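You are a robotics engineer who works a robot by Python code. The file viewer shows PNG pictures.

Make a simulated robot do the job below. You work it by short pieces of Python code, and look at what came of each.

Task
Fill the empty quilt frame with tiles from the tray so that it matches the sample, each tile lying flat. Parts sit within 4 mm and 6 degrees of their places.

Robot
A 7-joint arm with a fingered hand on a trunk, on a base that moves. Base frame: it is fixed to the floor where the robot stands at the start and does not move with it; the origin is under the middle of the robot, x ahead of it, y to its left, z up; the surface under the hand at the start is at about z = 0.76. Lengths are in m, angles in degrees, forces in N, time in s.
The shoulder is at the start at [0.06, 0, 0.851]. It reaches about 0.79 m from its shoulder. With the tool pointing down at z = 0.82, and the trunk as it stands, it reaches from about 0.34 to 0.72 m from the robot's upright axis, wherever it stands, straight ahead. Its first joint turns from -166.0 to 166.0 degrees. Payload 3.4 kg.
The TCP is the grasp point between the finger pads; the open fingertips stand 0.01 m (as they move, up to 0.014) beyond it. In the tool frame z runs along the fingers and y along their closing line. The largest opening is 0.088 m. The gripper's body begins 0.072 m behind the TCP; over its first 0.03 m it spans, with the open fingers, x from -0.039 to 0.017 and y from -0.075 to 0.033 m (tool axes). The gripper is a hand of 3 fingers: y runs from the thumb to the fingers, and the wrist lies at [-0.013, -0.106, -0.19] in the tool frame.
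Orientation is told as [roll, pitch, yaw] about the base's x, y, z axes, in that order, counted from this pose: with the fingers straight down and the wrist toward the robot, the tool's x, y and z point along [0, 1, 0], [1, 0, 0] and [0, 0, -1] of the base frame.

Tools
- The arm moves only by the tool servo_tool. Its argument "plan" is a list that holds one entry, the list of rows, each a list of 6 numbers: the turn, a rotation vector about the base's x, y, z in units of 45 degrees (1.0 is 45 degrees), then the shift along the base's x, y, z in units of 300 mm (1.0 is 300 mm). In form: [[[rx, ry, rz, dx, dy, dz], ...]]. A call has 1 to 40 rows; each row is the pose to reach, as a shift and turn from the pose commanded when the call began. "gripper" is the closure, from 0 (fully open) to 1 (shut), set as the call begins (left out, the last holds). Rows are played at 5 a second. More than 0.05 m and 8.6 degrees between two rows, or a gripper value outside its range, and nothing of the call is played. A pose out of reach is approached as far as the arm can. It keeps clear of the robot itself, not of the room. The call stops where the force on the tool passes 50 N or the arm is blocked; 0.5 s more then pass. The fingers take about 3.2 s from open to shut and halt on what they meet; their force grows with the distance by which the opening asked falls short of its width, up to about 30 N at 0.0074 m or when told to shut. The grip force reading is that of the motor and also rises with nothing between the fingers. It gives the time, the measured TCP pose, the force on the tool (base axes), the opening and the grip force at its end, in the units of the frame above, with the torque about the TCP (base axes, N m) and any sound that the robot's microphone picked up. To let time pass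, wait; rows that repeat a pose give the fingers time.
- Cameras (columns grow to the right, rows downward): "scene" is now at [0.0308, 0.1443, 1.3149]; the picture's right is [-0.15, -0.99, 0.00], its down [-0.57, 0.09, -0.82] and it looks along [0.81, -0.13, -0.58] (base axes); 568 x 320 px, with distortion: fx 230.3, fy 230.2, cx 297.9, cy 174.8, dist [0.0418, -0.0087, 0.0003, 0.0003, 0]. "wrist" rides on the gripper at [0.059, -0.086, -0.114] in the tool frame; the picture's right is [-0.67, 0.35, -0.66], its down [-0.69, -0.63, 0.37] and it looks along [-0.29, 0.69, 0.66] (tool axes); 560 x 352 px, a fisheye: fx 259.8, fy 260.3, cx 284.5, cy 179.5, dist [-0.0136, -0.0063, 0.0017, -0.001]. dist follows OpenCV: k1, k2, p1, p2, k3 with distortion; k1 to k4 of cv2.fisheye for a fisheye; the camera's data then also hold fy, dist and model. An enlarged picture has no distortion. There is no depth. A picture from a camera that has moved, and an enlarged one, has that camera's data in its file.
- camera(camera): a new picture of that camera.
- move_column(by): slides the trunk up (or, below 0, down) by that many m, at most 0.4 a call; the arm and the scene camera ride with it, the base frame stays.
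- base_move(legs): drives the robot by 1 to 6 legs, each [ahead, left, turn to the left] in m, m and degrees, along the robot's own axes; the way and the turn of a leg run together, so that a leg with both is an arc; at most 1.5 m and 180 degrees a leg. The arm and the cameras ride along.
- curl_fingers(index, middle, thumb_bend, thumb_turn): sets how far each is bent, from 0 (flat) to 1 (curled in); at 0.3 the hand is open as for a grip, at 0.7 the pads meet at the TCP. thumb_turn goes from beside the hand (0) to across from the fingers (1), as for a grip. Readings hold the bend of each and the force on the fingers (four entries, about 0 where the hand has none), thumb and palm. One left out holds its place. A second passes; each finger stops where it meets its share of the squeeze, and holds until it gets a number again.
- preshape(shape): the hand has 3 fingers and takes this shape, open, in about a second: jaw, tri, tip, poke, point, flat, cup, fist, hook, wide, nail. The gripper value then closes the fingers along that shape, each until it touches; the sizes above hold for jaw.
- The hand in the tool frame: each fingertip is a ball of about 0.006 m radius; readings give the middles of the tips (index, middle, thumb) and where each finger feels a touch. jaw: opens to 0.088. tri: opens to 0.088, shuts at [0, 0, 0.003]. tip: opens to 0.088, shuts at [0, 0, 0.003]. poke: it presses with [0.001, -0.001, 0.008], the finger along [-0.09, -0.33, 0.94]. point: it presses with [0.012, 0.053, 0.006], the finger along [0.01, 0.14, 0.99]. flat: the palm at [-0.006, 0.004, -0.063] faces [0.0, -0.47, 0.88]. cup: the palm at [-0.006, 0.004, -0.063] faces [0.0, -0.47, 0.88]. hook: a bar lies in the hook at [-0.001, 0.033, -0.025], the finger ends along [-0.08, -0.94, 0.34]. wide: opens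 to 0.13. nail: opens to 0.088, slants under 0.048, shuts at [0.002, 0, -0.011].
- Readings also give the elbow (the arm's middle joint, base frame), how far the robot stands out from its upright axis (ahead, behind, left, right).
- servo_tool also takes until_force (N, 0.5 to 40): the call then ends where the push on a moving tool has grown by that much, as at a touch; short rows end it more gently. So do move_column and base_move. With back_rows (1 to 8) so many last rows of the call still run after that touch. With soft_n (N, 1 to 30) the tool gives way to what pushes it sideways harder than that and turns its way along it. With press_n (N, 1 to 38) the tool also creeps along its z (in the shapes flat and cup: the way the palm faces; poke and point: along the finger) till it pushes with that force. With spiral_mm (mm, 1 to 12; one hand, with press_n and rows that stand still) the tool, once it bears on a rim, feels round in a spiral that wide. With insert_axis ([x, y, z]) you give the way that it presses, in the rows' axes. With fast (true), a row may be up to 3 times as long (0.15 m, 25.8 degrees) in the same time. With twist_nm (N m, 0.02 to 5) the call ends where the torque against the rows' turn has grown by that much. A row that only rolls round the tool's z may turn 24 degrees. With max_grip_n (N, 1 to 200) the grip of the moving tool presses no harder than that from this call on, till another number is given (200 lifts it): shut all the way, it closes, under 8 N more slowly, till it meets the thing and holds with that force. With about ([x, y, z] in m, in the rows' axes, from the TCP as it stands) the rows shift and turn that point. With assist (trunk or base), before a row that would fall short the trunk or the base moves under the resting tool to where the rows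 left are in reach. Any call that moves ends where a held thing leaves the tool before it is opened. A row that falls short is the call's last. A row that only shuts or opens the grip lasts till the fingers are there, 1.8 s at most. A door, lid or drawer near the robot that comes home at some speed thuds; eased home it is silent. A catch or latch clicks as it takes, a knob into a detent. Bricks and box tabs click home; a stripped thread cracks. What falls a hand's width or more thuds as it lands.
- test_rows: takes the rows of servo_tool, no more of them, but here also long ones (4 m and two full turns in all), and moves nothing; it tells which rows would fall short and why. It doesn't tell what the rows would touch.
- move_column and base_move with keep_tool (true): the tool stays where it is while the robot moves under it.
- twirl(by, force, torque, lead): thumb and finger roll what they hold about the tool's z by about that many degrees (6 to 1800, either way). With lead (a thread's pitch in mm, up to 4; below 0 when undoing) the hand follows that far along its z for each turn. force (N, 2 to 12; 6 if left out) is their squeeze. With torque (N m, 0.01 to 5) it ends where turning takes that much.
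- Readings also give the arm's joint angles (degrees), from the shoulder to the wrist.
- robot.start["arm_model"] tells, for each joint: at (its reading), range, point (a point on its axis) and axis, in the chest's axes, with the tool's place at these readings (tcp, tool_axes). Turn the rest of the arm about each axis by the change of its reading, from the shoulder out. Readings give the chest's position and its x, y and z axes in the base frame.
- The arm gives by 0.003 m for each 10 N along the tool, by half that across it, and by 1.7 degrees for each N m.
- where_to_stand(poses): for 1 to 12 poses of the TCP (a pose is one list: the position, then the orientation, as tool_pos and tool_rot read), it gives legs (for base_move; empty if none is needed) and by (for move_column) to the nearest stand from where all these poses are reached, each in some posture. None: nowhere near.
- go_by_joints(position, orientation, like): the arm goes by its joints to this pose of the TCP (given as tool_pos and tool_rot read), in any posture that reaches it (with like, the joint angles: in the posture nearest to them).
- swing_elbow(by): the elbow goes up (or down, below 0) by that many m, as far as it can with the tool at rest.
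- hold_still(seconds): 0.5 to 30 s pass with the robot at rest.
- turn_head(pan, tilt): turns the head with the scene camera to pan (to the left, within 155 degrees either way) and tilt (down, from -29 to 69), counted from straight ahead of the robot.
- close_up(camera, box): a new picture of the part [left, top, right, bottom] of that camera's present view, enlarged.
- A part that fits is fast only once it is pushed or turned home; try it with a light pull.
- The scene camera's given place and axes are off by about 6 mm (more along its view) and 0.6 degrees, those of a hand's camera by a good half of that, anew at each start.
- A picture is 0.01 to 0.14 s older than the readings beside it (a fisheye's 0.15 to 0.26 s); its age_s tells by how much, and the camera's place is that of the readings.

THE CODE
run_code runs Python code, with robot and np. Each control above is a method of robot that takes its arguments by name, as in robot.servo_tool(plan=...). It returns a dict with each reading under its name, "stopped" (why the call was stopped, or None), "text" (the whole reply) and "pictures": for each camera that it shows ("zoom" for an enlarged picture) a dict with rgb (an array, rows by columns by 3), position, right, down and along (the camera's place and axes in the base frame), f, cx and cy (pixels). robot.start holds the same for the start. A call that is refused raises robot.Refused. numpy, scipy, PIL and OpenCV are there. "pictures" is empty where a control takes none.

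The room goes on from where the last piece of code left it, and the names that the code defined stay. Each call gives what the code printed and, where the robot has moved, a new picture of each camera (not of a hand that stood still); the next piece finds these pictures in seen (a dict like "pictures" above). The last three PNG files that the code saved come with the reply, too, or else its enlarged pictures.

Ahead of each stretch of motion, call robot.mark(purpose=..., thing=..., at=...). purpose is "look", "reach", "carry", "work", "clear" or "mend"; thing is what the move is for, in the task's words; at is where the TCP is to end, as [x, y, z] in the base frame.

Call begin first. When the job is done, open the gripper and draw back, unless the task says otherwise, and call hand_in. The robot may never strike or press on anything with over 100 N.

Request:
begin()

```text
The code runs in /workdir/runs/start0.
time: 0.0
tool_pos: [0.4598, -0.0628, 0.9944]
tool_rot: [0.0, -0.1, 0.0]
ft_force: [-0.5, 0.6, 0.0]
ft_torque: [0.0, -0.02, 0.02]
gripper_width: 0.0875
grasp_force: 0.0
shape: jaw
bend: [0.3, 0.3, 0.3, 0.97]
finger forces: [0.0, 0.0, 0.0, 0.0, 0.1, 0.0]
fingertips: [[0.0053, 0.0493, 0.0026], [-0.0095, 0.0498, 0.0028], [0.0005, -0.0498, 0.0006]]
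joint angles: [7.4, -7.4, -6.2, 90.7, 8.5, 60.8, -15.6]
elbow: [0.0594, -0.0046, 1.1123]
trunk travel left (down, up): [-0.324, 0.266]
robot x, y, heading: [0.0002, 0.0029, 0.1]
stands out: [0.525, 0.245, 0.239, 0.236]
chest position: [-0.0007, 0.0011, 0.8506]
chest axes: [[1.0, 0.0, 0.0005], [0.0, 1.0, -0.0004], [-0.0005, 0.0004, 1.0]]
head pan, tilt: [-8.9, 35.3]
at 0 s; pictures: scene, wrist
```

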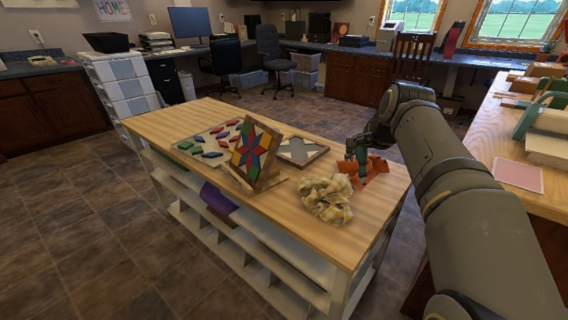

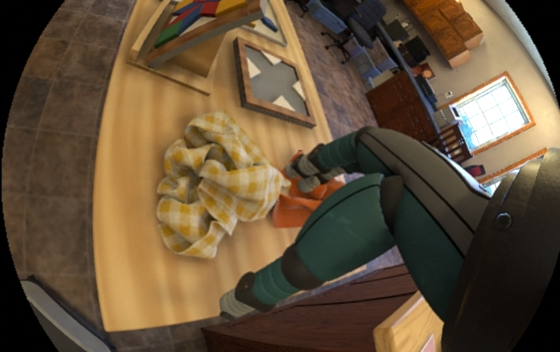

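```python
from PIL import Image
print(robot.start.keys())
print(robot.start['arm_model'])
p=robot.start['pictures']['scene']
print({k:v for k,v in p.items() if k!='rgb'})
r=robot.close_up(camera='scene',box=[160,100,340,210])
z=r['pictures']['zoom']; print({k:v for k,v in z.items() if k!='rgb'}, z['rgb'].shape)
Image.fromarray(z['rgb']).save('a.png')
r=robot.close_up(camera='scene',box=[165,110,260,175]);Image.fromarray(r['pictures']['zoom']['rgb']).save('b.png')
r=robot.close_up(camera='scene',box=[255,120,345,180]);Image.fromarray(r['pictures']['zoom']['rgb']).save('c.png')
```

```text
dict_keys(['stopped', 'text', 'time', 'tool_pos', 'tool_rot', 'ft_force', 'ft_torque', 'gripper_width', 'grasp_force', 'shape', 'bend', 'finger forces', 'fingertips', 'joint angles', 'elbow', 'trunk travel left (down, up)', 'robot x, y, heading', 'stands out', 'chest position', 'chest axes', 'head pan, tilt', 'pictures', 'arm_model'])
{'at': [7.42, -7.45, -6.18, 90.74, 8.55, 60.78, -15.56], 'range': [[-164.0, 164.0], [-84.0, 118.0], [-147.0, 147.0], [2.0, 147.0], [-164.0, 164.0], [-115.0, 115.0], [-172.0, 172.0]], 'point': [[0.0604, -0.0003, -0.1532], [0.0604, -0.0004, 0.0003], [0.0504, 0.0009, 0.0778], [0.0601, -0.0042, 0.2629], [0.1521, -0.027, 0.3084], [0.356, -0.0764, 0.3328], [0.3981, -0.0764, 0.2769]], 'axis': [[-0.0005, 0.0004, -1.0], [0.1291, 0.9916, 0.0004], [-0.128, 0.0163, 0.9916], [0.2342, 0.9721, 0.0143], [0.9653, -0.2342, 0.1155], [0.2144, 0.9633, 0.1617], [0.6014, 0.0003, -0.7989]], 'slides': [False, False, False, False, False, False, False], 'tcp': [0.4618, -0.0637, 0.143], 'tool_axes': [[0.0001, 1.0, 0.0004], [1.0, -0.0001, -0.0005], [-0.0005, 0.0004, -1.0]]}
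{'position': array([0.0308, 0.1443, 1.3149]), 'right': array([-1.542e-01, -9.880e-01,  4.000e-04]), 'down': array([-0.5707,  0.0888, -0.8164]), 'along': array([ 0.8066, -0.1261, -0.5775]), 'f': 230.3, 'cx': 297.9, 'cy': 174.8, 'fy': 230.2, 'dist': array([ 0.0418, -0.0087,  0.0003,  0.0003,  0.    ]), 'model': 'radial', 'age_s': 0.031}
{'position': array([0.0308, 0.1443, 1.3149]), 'right': array([-1.542e-01, -9.880e-01,  4.000e-04]), 'down': array([-0.5707,  0.0888, -0.8164]), 'along': array([ 0.8066, -0.1261, -0.5775]), 'f': 670.9, 'cx': 420.9, 'cy': 216.7, 'age_s': 0.031} (319, 568, 3)
at 0 s; pictures: a.png, b.png, c.png
```

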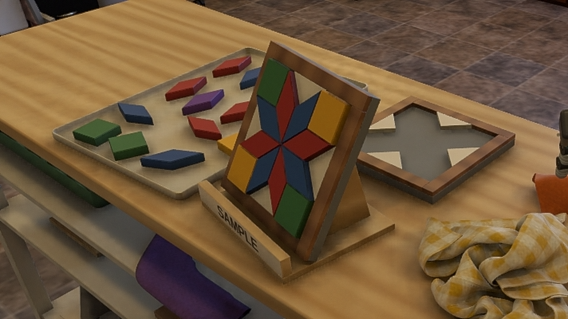

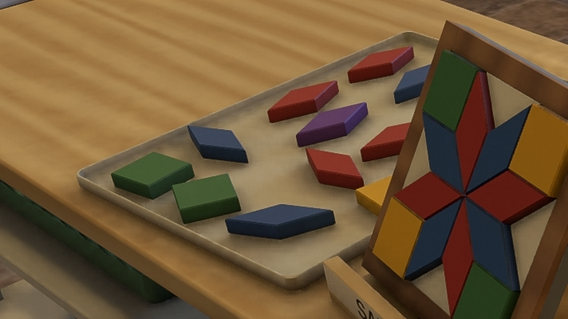

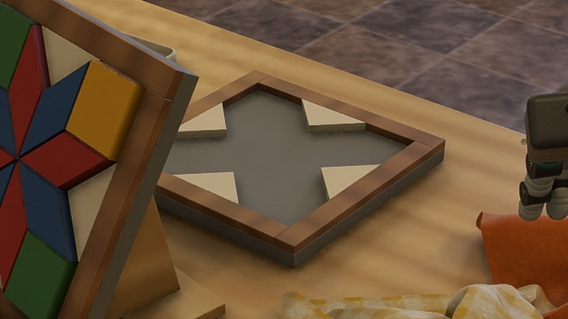

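```python
import cv2
def ray(p,uv):
    uv=np.array(uv,float).reshape(-1,2)
    fy=p.get('fy',p['f'])
    K=np.array([[p['f'],0,p['cx']],[0,fy,p['cy']],[0,0,1.]])
    if p.get('model')=='fisheye':
        n=cv2.fisheye.undistortPoints(uv.reshape(-1,1,2),K,np.array(p['dist'],float)).reshape(-1,2)
    elif 'dist' in p:
        n=cv2.undistortPoints(uv.reshape(-1,1,2),K,np.array(p['dist'],float)).reshape(-1,2)
    else:
        n=(uv-[p['cx'],p['cy']])/[p['f'],fy]
    return n[:,:1]*p['right']+n[:,1:]*p['down']+p['along']
def onz(p,uv,z):
    d=ray(p,uv); t=(z-p['position'][2])/d[:,2]
    return p['position']+d*t[:,None]
def proj(p,P):
    P=np.array(P,float).reshape(-1,3)-p['position']
    c=np.stack([P@p['right'],P@p['down'],P@p['along']],1)
    fy=p.get('fy',p['f'])
    K=np.array([[p['f'],0,p['cx']],[0,fy,p['cy']],[0,0,1.]])
    if p.get('model')=='fisheye':
        return cv2.fisheye.projectPoints(c.reshape(-1,1,3),np.zeros(3),np.zeros(3),K,np.array(p['dist'],float))[0].reshape(-1,2)
    return cv2.projectPoints(c,np.zeros(3),np.zeros(3),K,np.array(p.get('dist',np.zeros(5)),float))[0].reshape(-1,2)
np.set_printoptions(precision=4,suppress=True,linewidth=150)
p=robot.start['pictures']['scene']
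print({k:v for k,v in robot.start['pictures']['wrist'].items() if k!='rgb'})
print('table',onz(p,[[121,121],[207,97],[353,272],[414,168]],0.76))
print('frame',onz(p,[[296,135],[330,147],[302,165],[274,153]],0.775))
print('tray',onz(p,[[172,146],[214,168],[240,118]],0.77))
print('easel',onz(p,[[222,166],[251,197],[289,177]],0.76))
print('floor pts',onz(p,[[168,212],[300,320],[381,262],[408,285]],0))
Image.fromarray(p['rgb']).resize((1420,800),Image.LANCZOS).save('a.png')
r=robot.close_up(camera='scene',box=[180,110,330,200]);Image.fromarray(r['pictures']['zoom']['rgb']).resize((1136,640),Image.LANCZOS).save('b.png')
Image.fromarray(robot.start['pictures']['wrist']['rgb']).resize((1120,704),Image.LANCZOS).save('c.png')
```

```text
{'position': array([ 0.3747, -0.0042,  1.108 ]), 'right': array([ 0.3485, -0.6694,  0.656 ]), 'down': array([-0.6293, -0.6858, -0.3655]), 'along': array([ 0.6946, -0.2855, -0.6602]), 'f': 259.8, 'cx': 284.5, 'cy': 179.5, 'fy': 260.3, 'dist': array([-0.0136, -0.0063,  0.0017, -0.001 ]), 'model': 'fisheye', 'age_s': 0.186}
table [[ 1.5256  0.9908  0.76  ]
 [ 1.9592  0.5642  0.76  ]
 [ 0.3517 -0.0508  0.76  ]
 [ 0.7793 -0.4791  0.76  ]]
frame [[ 1.1519 -0.0206  0.775 ]
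 [ 0.9934 -0.1649  0.775 ]
 [ 0.8546 -0.0024  0.775 ]
 [ 0.9768  0.1097  0.775 ]]
tray [[1.1289 0.598  0.77  ]
 [0.8962 0.3701 0.77  ]
 [1.4547 0.2879 0.77  ]]
easel [[0.9232 0.3421 0.76  ]
 [0.693  0.2147 0.76  ]
 [0.796  0.0618 0.76  ]]
floor pts [[ 1.5195  0.9586  0.    ]
 [ 0.5772  0.0477  0.    ]
 [ 0.8315 -0.5188  0.    ]
 [ 0.6677 -0.6059  0.    ]]
at 0 s; pictures: a.png, b.png, c.png
```

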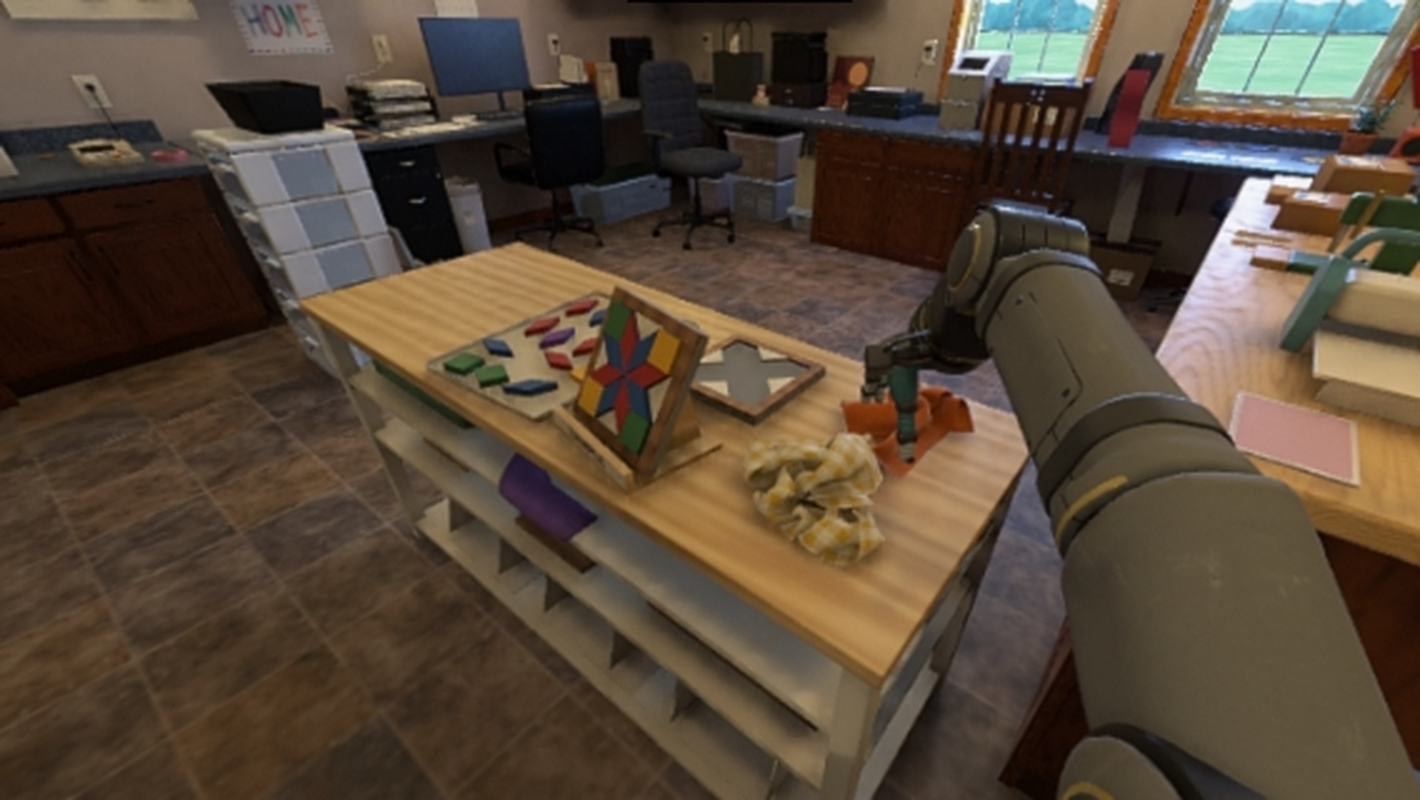

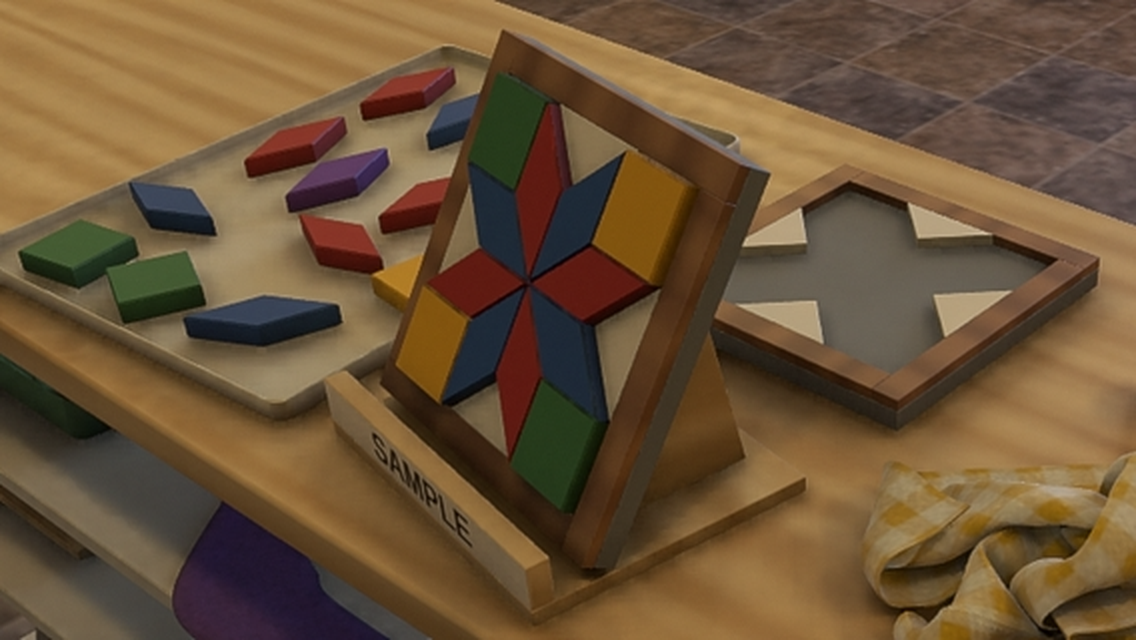

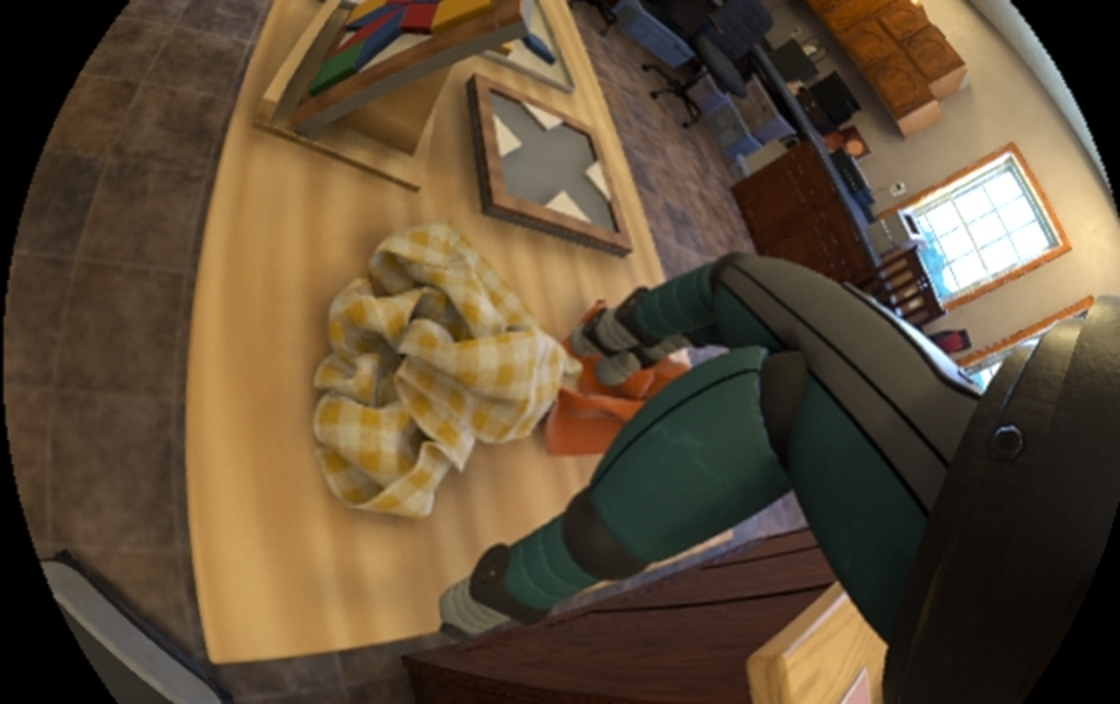

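```python
def tri(obs):
    A=np.zeros((3,3));b=np.zeros(3)
    for p_,uv in obs:
        d=ray(p_,uv)[0];d/=np.linalg.norm(d);M=np.eye(3)-np.outer(d,d);A+=M;b+=M@p_['position']
    X=np.linalg.solve(A,b)
    return X,[np.round(proj(p_,X)[0]-uv,1) for p_,uv in obs]
S0=robot.start['pictures']['scene'];W0=robot.start['pictures']['wrist']
print(tri([(S0,[352,272]),(W0,[105,331])]))
print(tri([(S0,[330,147]),(W0,[316,124])]))
print(tri([(S0,[302,165]),(W0,[245,103])]))
print(tri([(S0,[289,177]),(W0,[209,93])]))
def ortho(p,z,x0,x1,y0,y1,res):
    xs=np.arange(x1,x0,-res);ys=np.arange(y1,y0,-res)
    X,Y=np.meshgrid(xs,ys,indexing='ij')
    P=np.stack([X.ravel(),Y.ravel(),np.full(X.size,z)],1)
    c=P-p['position'];dep=c@p['along']
    uv=proj(p,P)
    bad=(dep<0.01)|((np.hypot(c@p['right'],c@p['down'])/np.maximum(dep,1e-6)>1.7)&(p.get('model')!='fisheye'))
    uv[bad]=-10
    uv=uv.reshape(len(xs),len(ys),2).astype(np.float32)
    return cv2.remap(p['rgb'],uv[...,0],uv[...,1],cv2.INTER_CUBIC)
im=ortho(S0,0,-0.5,4.5,-2.5,2.5,0.005)
im=np.clip(im*1.6,0,255).astype(np.uint8)
T=onz(S0,[[121,121],[207,97],[414,168],[353,272]],0.76)
pts=np.array([[(2.5-y)/.005,(4.5-x)/.005] for x,y,_ in T]).astype(np.int32)
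cv2.polylines(im,[pts],True,(255,255,0),1)
for k in range(0,1000,100):
    cv2.line(im,(k,0),(k,999),(90,90,90),1);cv2.line(im,(0,k),(999,k),(90,90,90),1)
cv2.circle(im,(500,900),49,(0,255,0),1)
Image.fromarray(im).save('a.png')
r=robot.close_up(camera='scene',box=[40,40,300,190]);Image.fromarray(np.clip(r['pictures']['zoom']['rgb']*1.5,0,255).astype(np.uint8)).resize((1136,640),Image.LANCZOS).save('b.png')
r=robot.close_up(camera='scene',box=[300,170,568,320]);Image.fromarray(np.clip(r['pictures']['zoom']['rgb']*1.5,0,255).astype(np.uint8)).resize((1136,640),Image.LANCZOS).save('c.png')
print(onz(W0,[[30,280],[110,350]],0.3))
```

```text
(array([ 0.3385, -0.0416,  0.783 ]), [array([0.6, 0. ]), array([-0.8, -1. ])])
(array([ 0.8499, -0.1212,  0.8461]), [array([0.4, 1.9]), array([ 2.6, -2.8])])
(array([0.7288, 0.0136, 0.8443]), [array([1.7, 2.8]), array([ 2.7, -6.7])])
(array([0.7092, 0.0675, 0.8143]), [array([1. , 1.8]), array([ 1.7, -4.2])])
[[ 0.2407  0.1562  0.3   ]
 [ 0.2414 -0.1409  0.3   ]]
at 0 s; pictures: a.png, b.png, c.png
```

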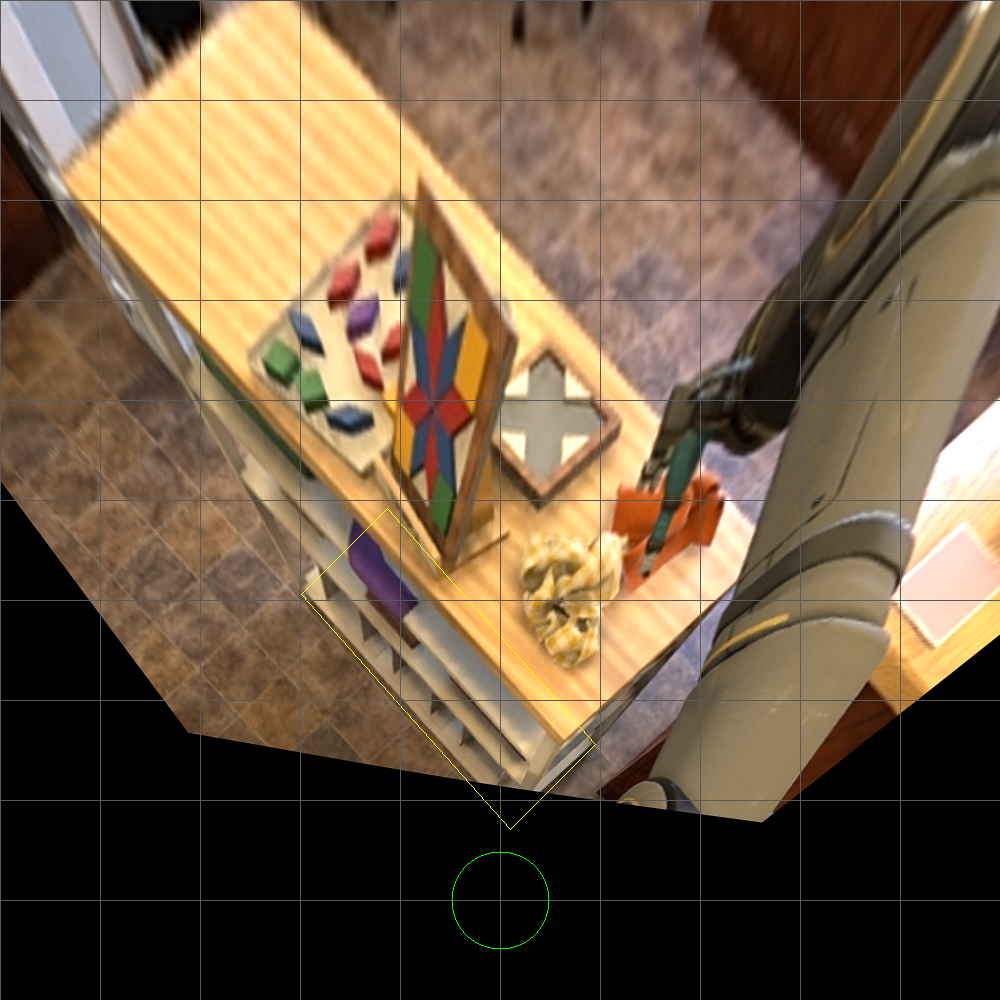

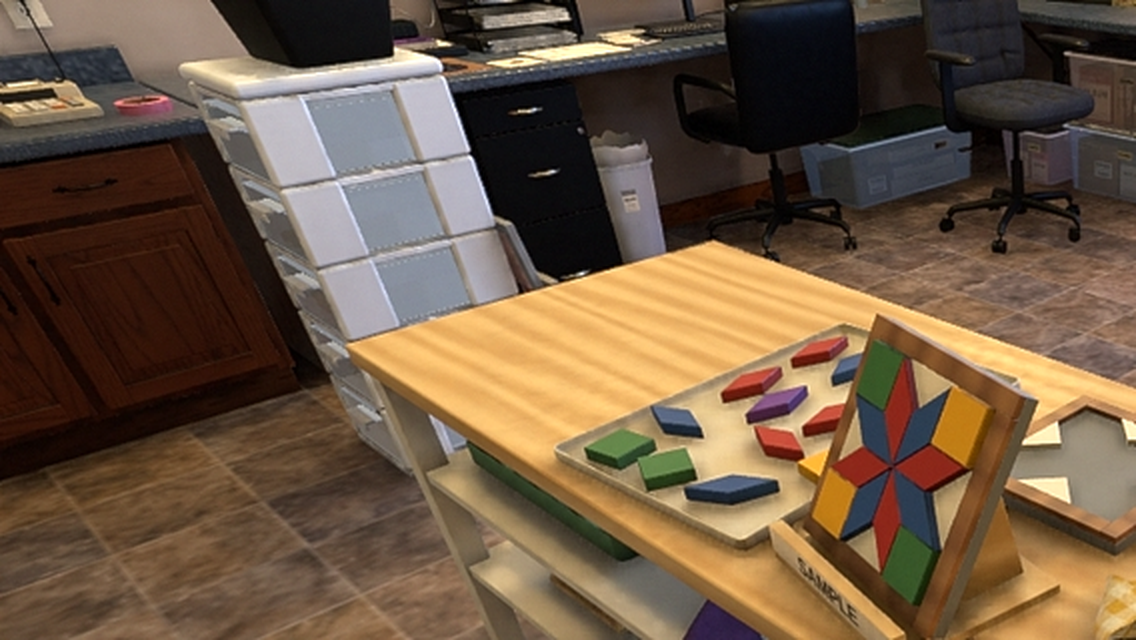

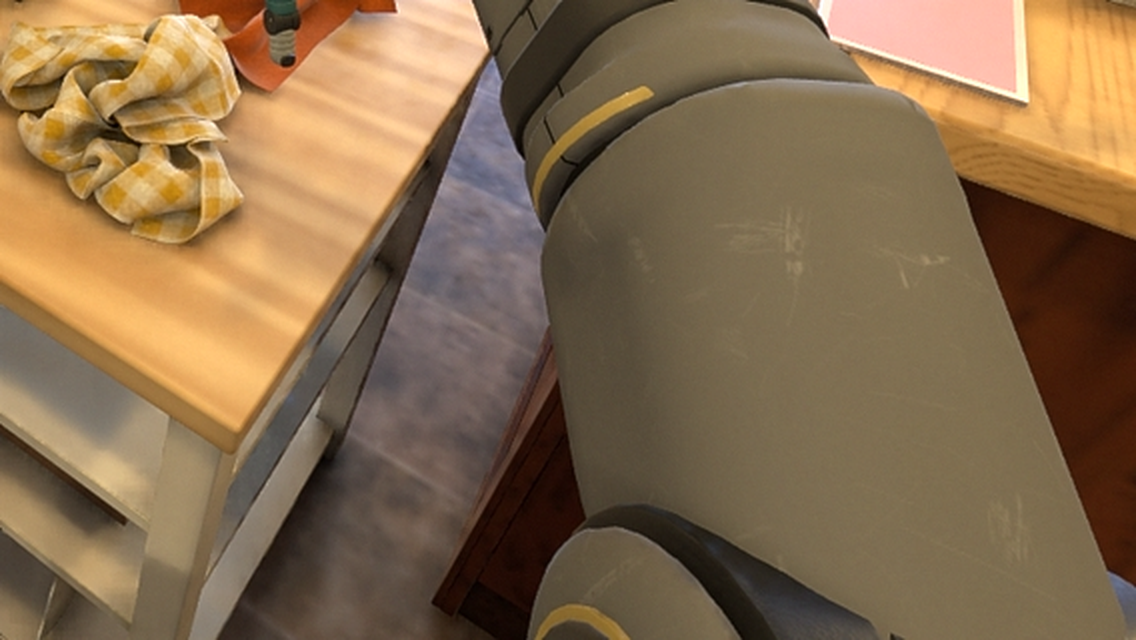

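```python
import pickle,time
def cu(cam,box):
    return robot.close_up(camera=cam,box=[float(b) for b in box])['pictures']['zoom']
def info(p): return {k:v for k,v in p.items() if k!='rgb'}
def save(im,name,s=1):
    im=Image.fromarray(im)
    if s!=1: im=im.resize((int(im.width*s),int(im.height*s)),Image.BICUBIC)
    im.save(name)
w1=cu('wrist',[190,10,350,135]);print(info(w1),w1['rgb'].shape)
save(w1['rgb'],'a.png',2)
s1=cu('scene',[315,125,425,190]);print(info(s1),s1['rgb'].shape)
st=robot.start
from scipy.spatial.transform import Rotation as Ro
R0=np.array([[0,1,0],[1,0,0],[0,0,-1.]]).T
def Rtool(rpy): return Ro.from_euler('xyz',rpy,degrees=True).as_matrix()@R0
tips=np.array(st['tool_pos'])+np.array(st['fingertips'])@Rtool(st['tool_rot']).T
im=s1['rgb'].copy()
for u,v in proj(s1,tips): cv2.circle(im,(int(round(u)),int(round(v))),2,(255,0,255),-1)
save(im,'b.png',2)
w2=cu('wrist',[180,130,400,340]);im=w2['rgb'].copy()
for u,v in proj(w2,tips): cv2.circle(im,(int(round(u)),int(round(v))),2,(255,0,255),-1)
save(im,'c.png',2);print(info(w2),w2['rgb'].shape)
print(onz(S0,[[40+410*260/1136,40+472*260/1136],[40+360*260/1136,40+437*260/1136],[40+300*260/1136,40+390*260/1136],[40,40+480*260/1136],[40+770*260/1136,40+260*260/1136]],0))
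```

```text
{'position': array([ 0.3747, -0.0042,  1.108 ]), 'right': array([ 0.3485, -0.6694,  0.656 ]), 'down': array([-0.6293, -0.6858, -0.3655]), 'along': array([ 0.6946, -0.2855, -0.6602]), 'f': 733.0, 'cx': 335.0, 'cy': 643.2, 'age_s': 0.186} (560, 560, 3)
{'position': array([0.0308, 0.1443, 1.3149]), 'right': array([-0.1542, -0.988 ,  0.0004]), 'down': array([-0.5707,  0.0888, -0.8164]), 'along': array([ 0.8066, -0.1261, -0.5775]), 'f': 1132.0, 'cx': -66.6, 'cy': 244.5, 'age_s': 0.031} (319, 568, 3)
{'position': array([ 0.3747, -0.0042,  1.108 ]), 'right': array([ 0.3485, -0.6694,  0.656 ]), 'down': array([-0.6293, -0.6858, -0.3655]), 'along': array([ 0.6946, -0.2855, -0.6602]), 'f': 525.1, 'cx': 263.5, 'cy': 128.7, 'age_s': 0.186} (560, 560, 3)
[[2.6902 1.6509 0.    ]
 [2.9274 1.8671 0.    ]
 [3.2898 2.1792 0.    ]
 [2.7901 2.6346 0.    ]
 [4.4265 0.9533 0.    ]]
at 0 s; pictures: a.png, b.png, c.png
```

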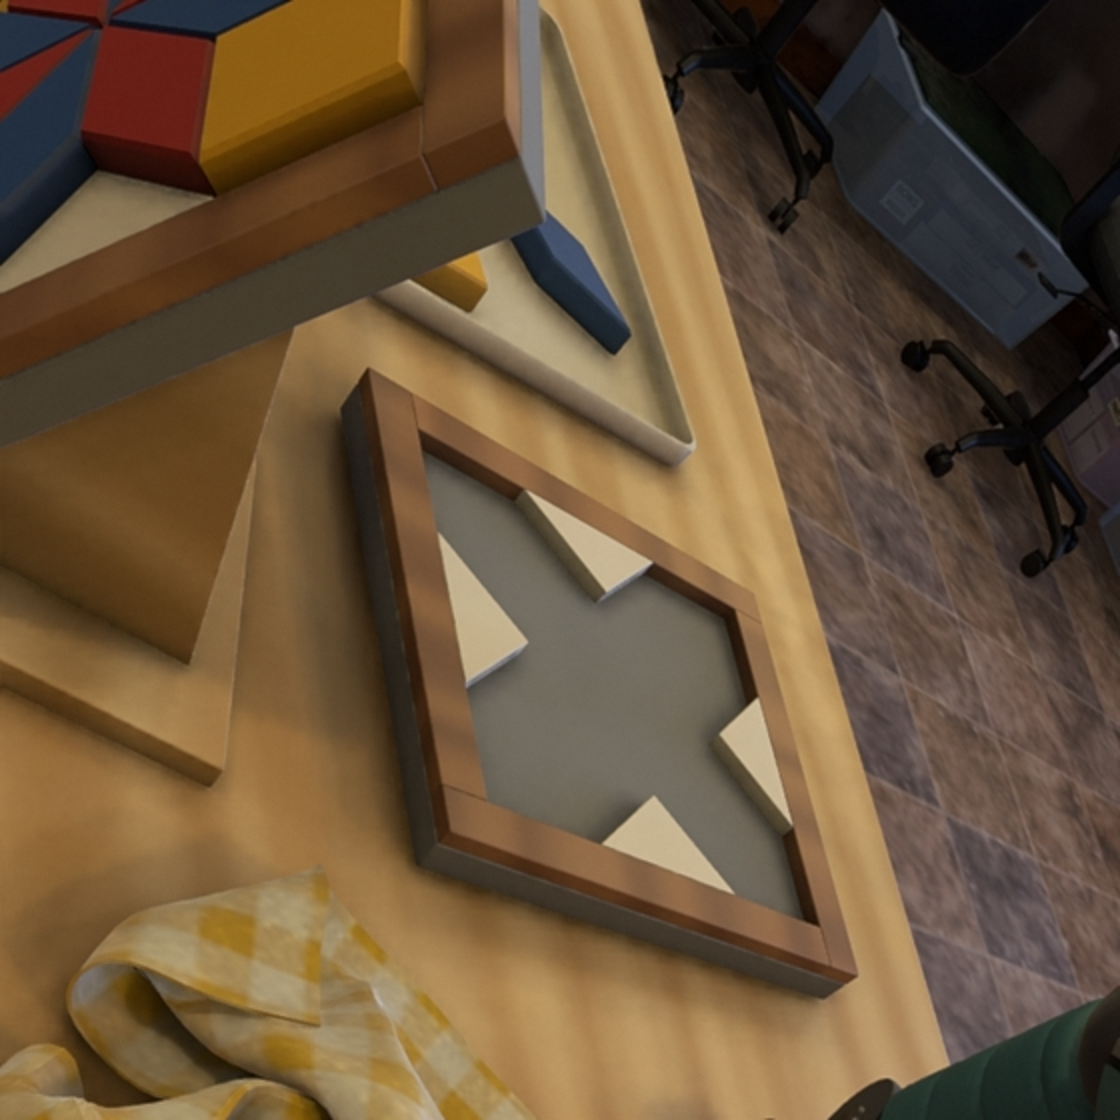

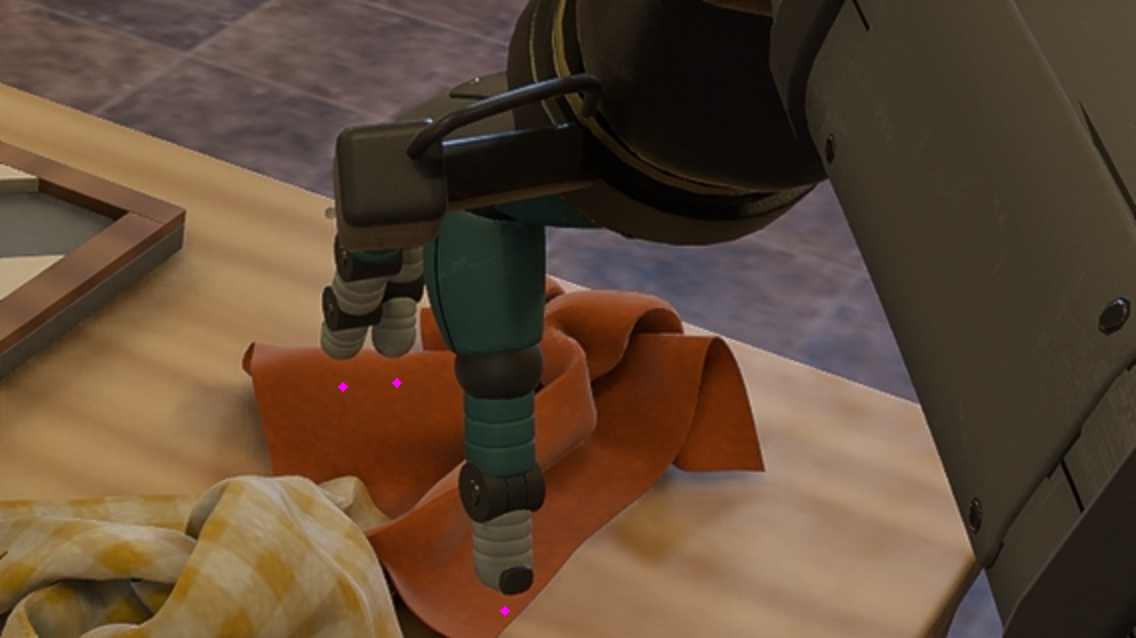

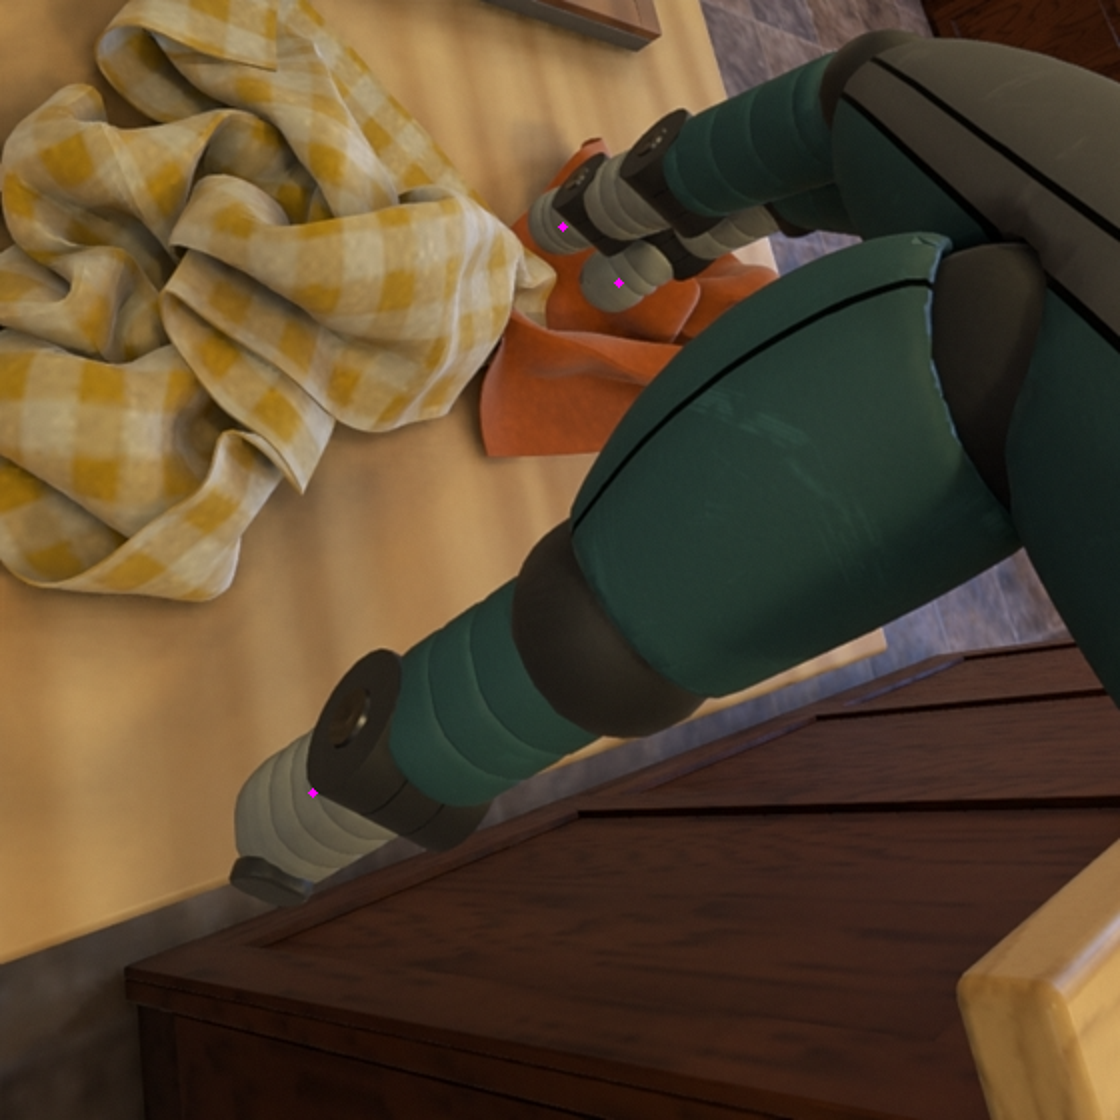

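```python
from scipy.optimize import least_squares
def corr(p,rv,dp=(0,0,0)):
    q=dict(p);C=np.stack([p['right'],p['down'],p['along']],1)
    U,_,Vt=np.linalg.svd(C);C=U@Vt
    C2=C@Ro.from_rotvec(np.radians(rv)).as_matrix()
    q['right'],q['down'],q['along']=C2.T;q['position']=p['position']+C@np.array(dp);return q
Sc=corr(S0,[-1.1,0,0])
T=onz(Sc,[[120,121],[207,96],[414,168],[352,272]],0.76);print(T)
print(np.degrees(np.arctan2(*(T[0]-T[3])[1::-1])),np.degrees(np.arctan2(*(T[2]-T[3])[1::-1])),np.linalg.norm(T[0]-T[3]),np.linalg.norm(T[1]-T[0]))
F=onz(w1,np.array([[369,369],[753,594],[857,974],[441,836]])/2,0.777);print(F,[np.linalg.norm(F[i]-F[i-1]) for i in range(4)])
Fi=onz(w1,np.array([[419,430],[737,612],[819,927],[487,799]])/2,0.777);print(Fi,[np.linalg.norm(Fi[i]-Fi[i-1]) for i in range(4)])
print(onz(Sc,[[296,134],[330,147],[302,164]],0.777))
print(onz(w2,np.array([[884,630]])/2,0.76),onz(W0,[[105,331]],0.76))
a=np.arctan2(*(T[0]-T[3])[1::-1]);U=np.array([np.cos(a),np.sin(a),0]);V=np.array([np.sin(a),-np.cos(a),0])
uvf=lambda P:np.stack([(P-T[3])@U,(P-T[3])@V],-1)
print('frame',uvf(F))
s2=corr(cu('scene',[165,110,260,175]),[-1.1,0,0])
print('tiles',uvf(onz(s2,[[152,168],[206,191],[281,215],[218,138],[334,163],[333,118],[303,96],[381,59],[385,190]],0.776)))
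print('drawers',uvf(onz(Sc,[[134,148],[122,140],[108,129],[40,150],[216,99]],0)))
AM=robot.start['arm_model']
def fk(q):
    R=np.eye(3);t=np.zeros(3);pts=[]
    for i in range(7):
        ax=np.array(AM['axis'][i]);ax/=np.linalg.norm(ax);pt=np.array(AM['point'][i])
        pts.append(R@pt+t)
        Ri=Ro.from_rotvec(ax*np.radians(q[i]-AM['at'][i])).as_matrix()
        t=t+R@(pt-Ri@pt);R=R@Ri
    return R@np.array(AM['tcp'])+t,R@np.array(AM['tool_axes']).T,np.array(pts)
print(fk([0]*7))
```

```text
[[ 1.4498  0.9604  0.76  ]
 [ 1.8574  0.5442  0.76  ]
 [ 0.7479 -0.4601  0.76  ]
 [ 0.3379 -0.0444  0.76  ]]
42.10259133171093 -45.39546721815548 1.498567129534802 0.5824916942594147
[[ 0.9692  0.1601  0.777 ]
 [ 1.118  -0.0038  0.777 ]
 [ 0.9543 -0.1534  0.777 ]
 [ 0.7989  0.0109  0.777 ]] [np.float64(0.2264014580233353), np.float64(0.22145790454757774), np.float64(0.22175634334092356), np.float64(0.22618593367884166)]
[[ 0.9683  0.1318  0.777 ]
 [ 1.091  -0.0046  0.777 ]
 [ 0.9555 -0.126   0.777 ]
 [ 0.8336  0.0097  0.777 ]] [np.float64(0.18186965165744806), np.float64(0.18352099109563583), np.float64(0.18189117646258104), np.float64(0.18245196658480278)]
[[ 1.1059 -0.0137  0.777 ]
 [ 0.947  -0.1517  0.777 ]
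 [ 0.8253  0.0026  0.777 ]]
[[ 0.7368 -0.4685  0.76  ]] [[ 0.3354 -0.0458  0.76  ]]
frame [[0.6055 0.2715]
 [0.606  0.493 ]
 [0.3843 0.4942]
 [0.3791 0.268 ]]
tiles [[0.93   0.0773]
 [0.8489 0.0857]
 [0.7565 0.1046]
 [0.9364 0.1531]
 [0.8006 0.1953]
 [0.8829 0.2547]
 [0.9525 0.2667]
 [0.9659 0.3827]
 [0.7193 0.1933]]
drawers [[ 2.7653  0.279 ]
 [ 3.071   0.2718]
 [ 3.5268  0.2803]
 [ 3.4738 -0.3637]
 [ 3.4918  1.8591]]
(array([0.0905, 0.012 , 0.7866]), array([[ 0.    , -0.7984,  0.6022],
       [ 1.    , -0.0002, -0.0004],
       [ 0.0004,  0.6022,  0.7984]]), array([[ 0.0604, -0.0003, -0.1532],
       [ 0.0604, -0.0004,  0.0003],
       [ 0.0605, -0.0004,  0.0785],
       [ 0.0948, -0.0005,  0.2607],
       [ 0.0606, -0.0006,  0.3601],
       [ 0.0608, -0.0006,  0.5713],
       [ 0.0608, -0.0006,  0.6413]]))
at 0 s; pictures: 011_zoom.png
```

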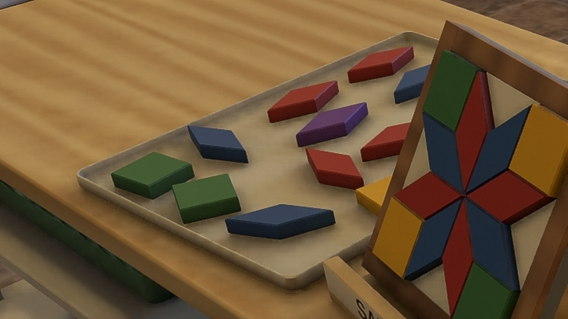

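```python
def ortho2(p,O,ex,ey,x0,x1,y0,y1,res):
    xs=np.arange(x0,x1,res);ys=np.arange(y1,y0,-res)
    Y,X=np.meshgrid(ys,xs,indexing='ij')
    P=np.array(O)+X.reshape(-1,1)*np.array(ex)+Y.reshape(-1,1)*np.array(ey)
    c=P-p['position'];dep=c@p['along']
    if 'dist' in p: uv=proj(p,P)
    else: uv=np.stack([c@p['right']/dep*p['f']+p['cx'],c@p['down']/dep*p['f']+p['cy']],1)
    uv[dep<0.01]=-10
    uv=uv.reshape(len(ys),len(xs),2).astype(np.float32)
    return cv2.remap(p['rgb'],uv[...,0],uv[...,1],cv2.INTER_CUBIC)
im=ortho2(s2,[T[3][0],T[3][1],0.777],-U,V,-1.05,-0.6,0,0.5,0.0005)
for k in range(0,1000,100):
    cv2.line(im,(k,0),(k,999),(90,90,90),1);cv2.line(im,(0,k),(999,k),(90,90,90),1)
save(im,'a.png')
s3=cu('scene',[280,220,440,320]);save(np.clip(s3['rgb']*1.6,0,255).astype(np.uint8),'b.png',2);print(info(s3))
s4=cu('scene',[205,110,305,200]);save(np.clip(s4['rgb']*1.4,0,255).astype(np.uint8),'c.png',2);print(info(s4),s4['rgb'].shape)
```

```text
{'position': array([0.0308, 0.1443, 1.3149]), 'right': array([-0.1542, -0.988 ,  0.0004]), 'down': array([-0.5707,  0.0888, -0.8164]), 'along': array([ 0.8066, -0.1261, -0.5775]), 'f': 745.5, 'cx': 86.5, 'cy': -144.0, 'age_s': 0.031}
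{'position': array([0.0308, 0.1443, 1.3149]), 'right': array([-0.1542, -0.988 ,  0.0004]), 'down': array([-0.5707,  0.0888, -0.8164]), 'along': array([ 0.8066, -0.1261, -0.5775]), 'f': 818.0, 'cx': 435.2, 'cy': 229.6, 'age_s': 0.031} (319, 568, 3)
at 0 s; pictures: a.png, b.png, c.png
```

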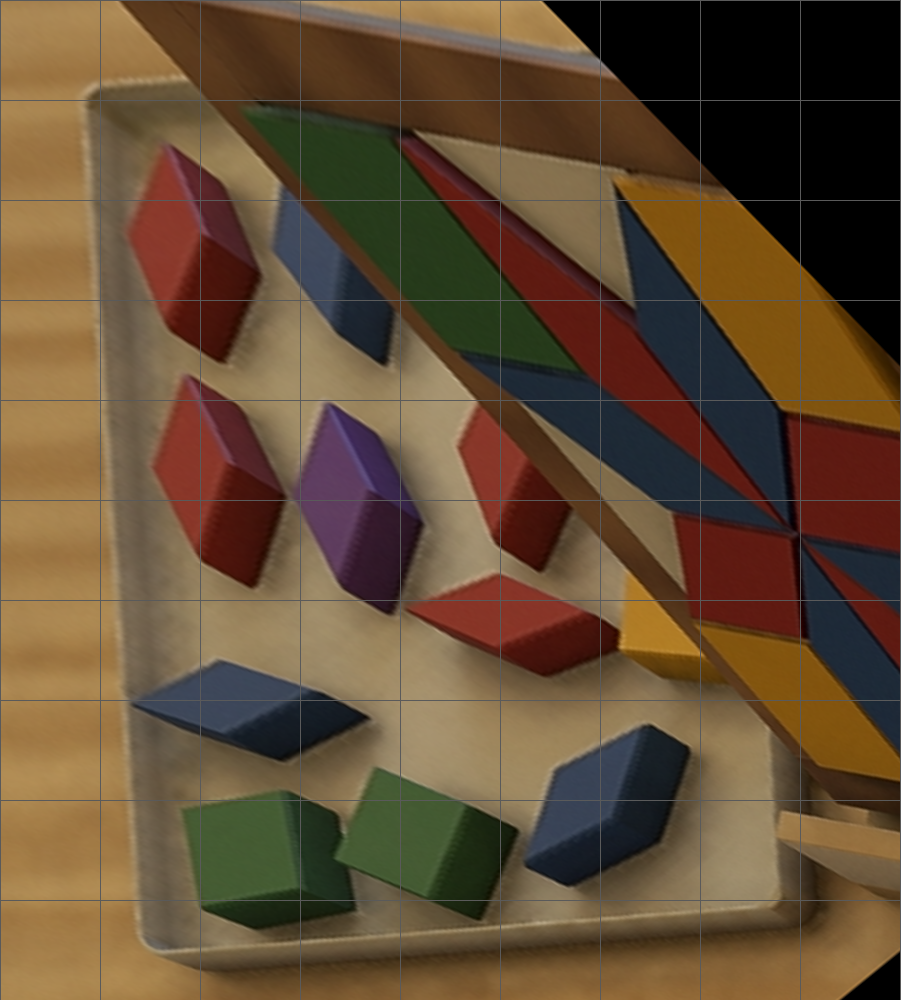

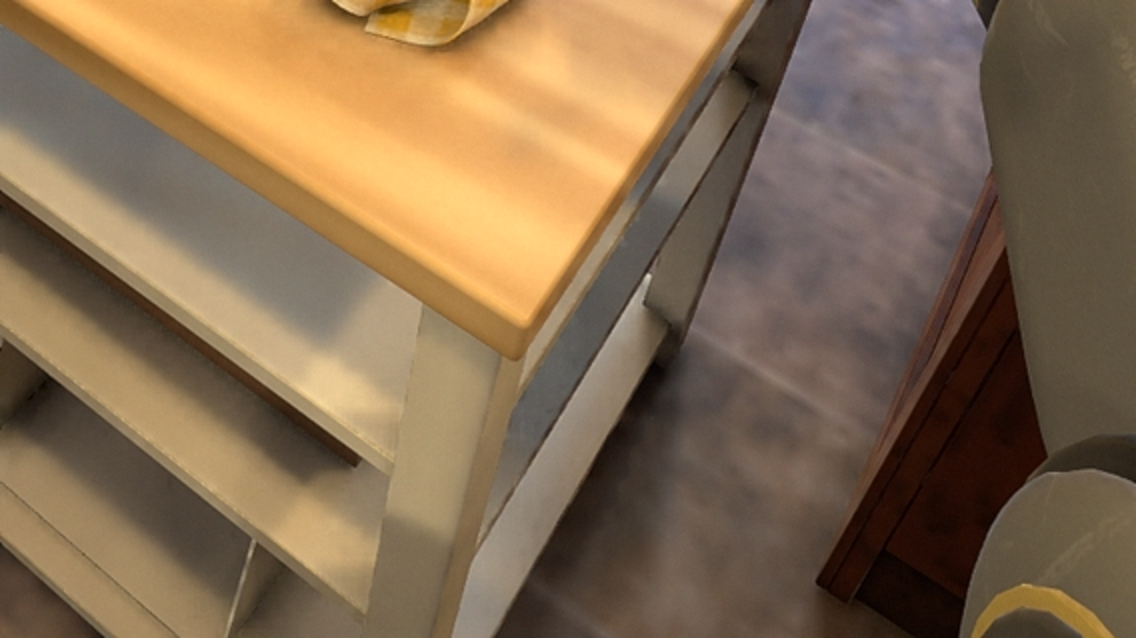

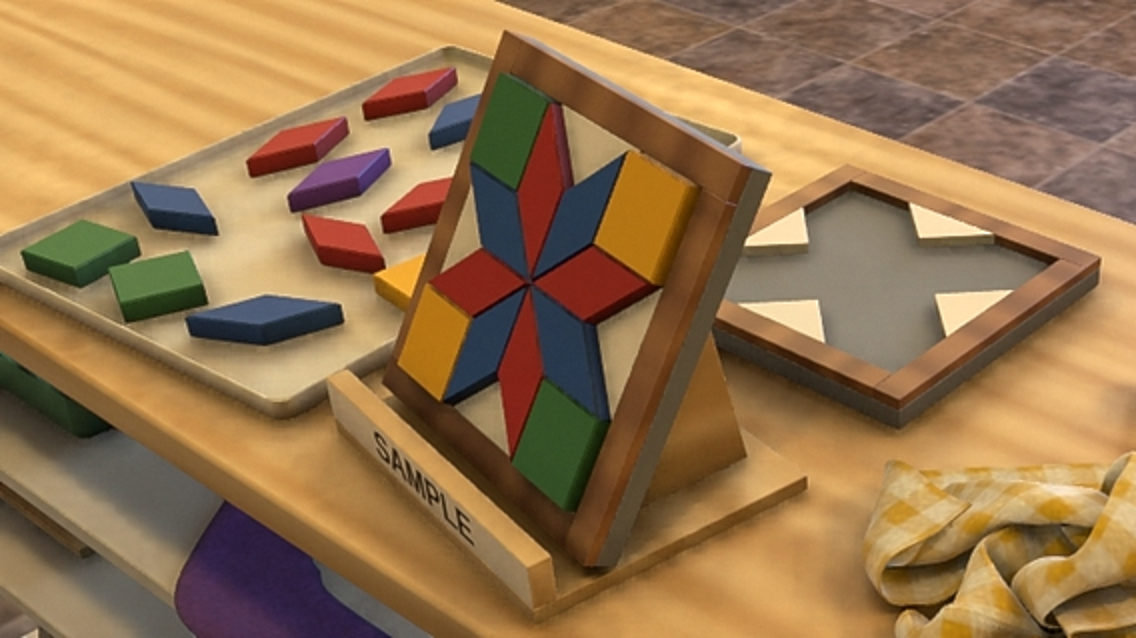

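```python
robot.mark(purpose="reach",thing="quilt frame and tray (far side of the table)",at=[0.46,-0.063,1.11])
r=robot.move_column(by=0.115)
robot.mark(purpose="look",thing="the way round the table",at=[0.46,-0.063,1.11])
r=robot.turn_head(pan=55,tilt=45)
print(r['text'])
```

```text
time: 3.8
tool_pos: [0.4612, -0.0632, 1.1084]
tool_rot: [0.0, -0.1, 0.0]
ft_force: [0.7, 0.3, 0.5]
ft_torque: [0.01, 0.02, 0.02]
gripper_width: 0.0876
grasp_force: 0.0
shape: jaw
bend: [0.3, 0.3, 0.3, 0.97]
finger forces: [0.0, 0.0, 0.1, 0.1, 0.1, 0.0]
fingertips: [[0.0053, 0.0493, 0.0026], [-0.0095, 0.0498, 0.0028], [0.0005, -0.0498, 0.0006]]
joint angles: [7.6, -7.4, -6.0, 90.7, 8.6, 60.8, -15.6]
elbow: [0.0603, -0.0038, 1.2291]
trunk travel left (down, up): [-0.439, 0.151]
robot x, y, heading: [0.0002, 0.0029, 0.1]
stands out: [0.525, 0.245, 0.279, 0.236]
chest position: [-0.0007, 0.0015, 0.9646]
chest axes: [[1.0, 0.0, 0.0005], [0.0, 1.0, -0.0005], [-0.0005, 0.0005, 1.0]]
head pan, tilt: [54.9, 45.1]
at 4 s; pictures: scene, wrist
```

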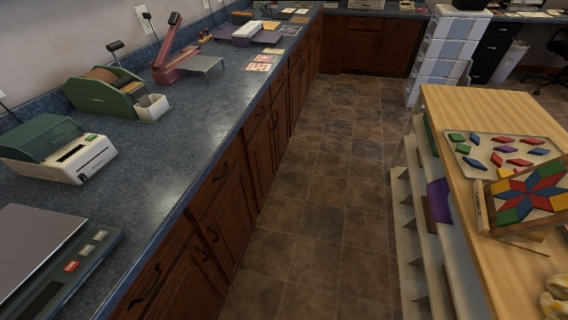

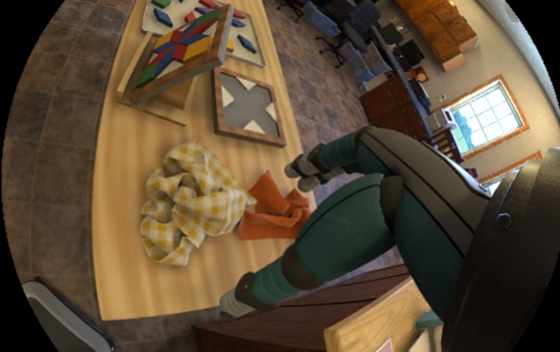

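```python
S1=seen['scene'];W1=seen['wrist'];Sc=corr(S1,[-1.1,0,0])
O=np.array([0.336,-0.045,0]);a=np.radians(43.3);U=np.array([np.cos(a),np.sin(a),0]);Wd=np.array([-np.sin(a),np.cos(a),0])
uw=lambda P:np.stack([(P-O)@U,(P-O)@Wd],-1)
def floormap(p,z,name,gain=1.8):
    c=dict(p)
    xs=np.arange(-2.5,1.5,0.004);ys=np.arange(3.5,-0.5,-0.004)
    Y,X=np.meshgrid(ys,-xs[::-1],indexing='ij')
    P=O+[0,0,z]+Y.reshape(-1,1)*U-X.reshape(-1,1)*Wd
    cc=P-p['position'];dep=cc@p['along'];uv=proj(p,P)
    lim=1.65 if p.get('model')!='fisheye' else 2.2
    uv[(dep<0.01)|(np.hypot(cc@p['right'],cc@p['down'])/np.maximum(dep,1e-6)>lim)]=-10
    uv=uv.reshape(len(ys),len(xs),2).astype(np.float32)
    im=np.clip(cv2.remap(p['rgb'],uv[...,0],uv[...,1],cv2.INTER_CUBIC)*gain,0,255).astype(np.uint8)
    for k in range(0,1000,125):
        cv2.line(im,(k,0),(k,999),(90,90,90),1);cv2.line(im,(0,k),(999,k),(90,90,90),1)
        cv2.putText(im,'%.1f'%(1.5-k*.004),(k+2,12),0,0.45,(255,255,255));cv2.putText(im,'%.1f'%(3.5-k*.004),(2,k-3),0,0.45,(255,255,255))
    cv2.rectangle(im,(375,875),(375+146,500),(255,255,0),1)
    save(im,name)
floormap(Sc,0,'a.png');floormap(Sc,0.76,'b.png',1.2)
save(np.clip(S1['rgb']*1.6,0,255).astype(np.uint8),'c.png',2.5)
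```

```text
at 4 s; pictures: a.png, b.png, c.png
```

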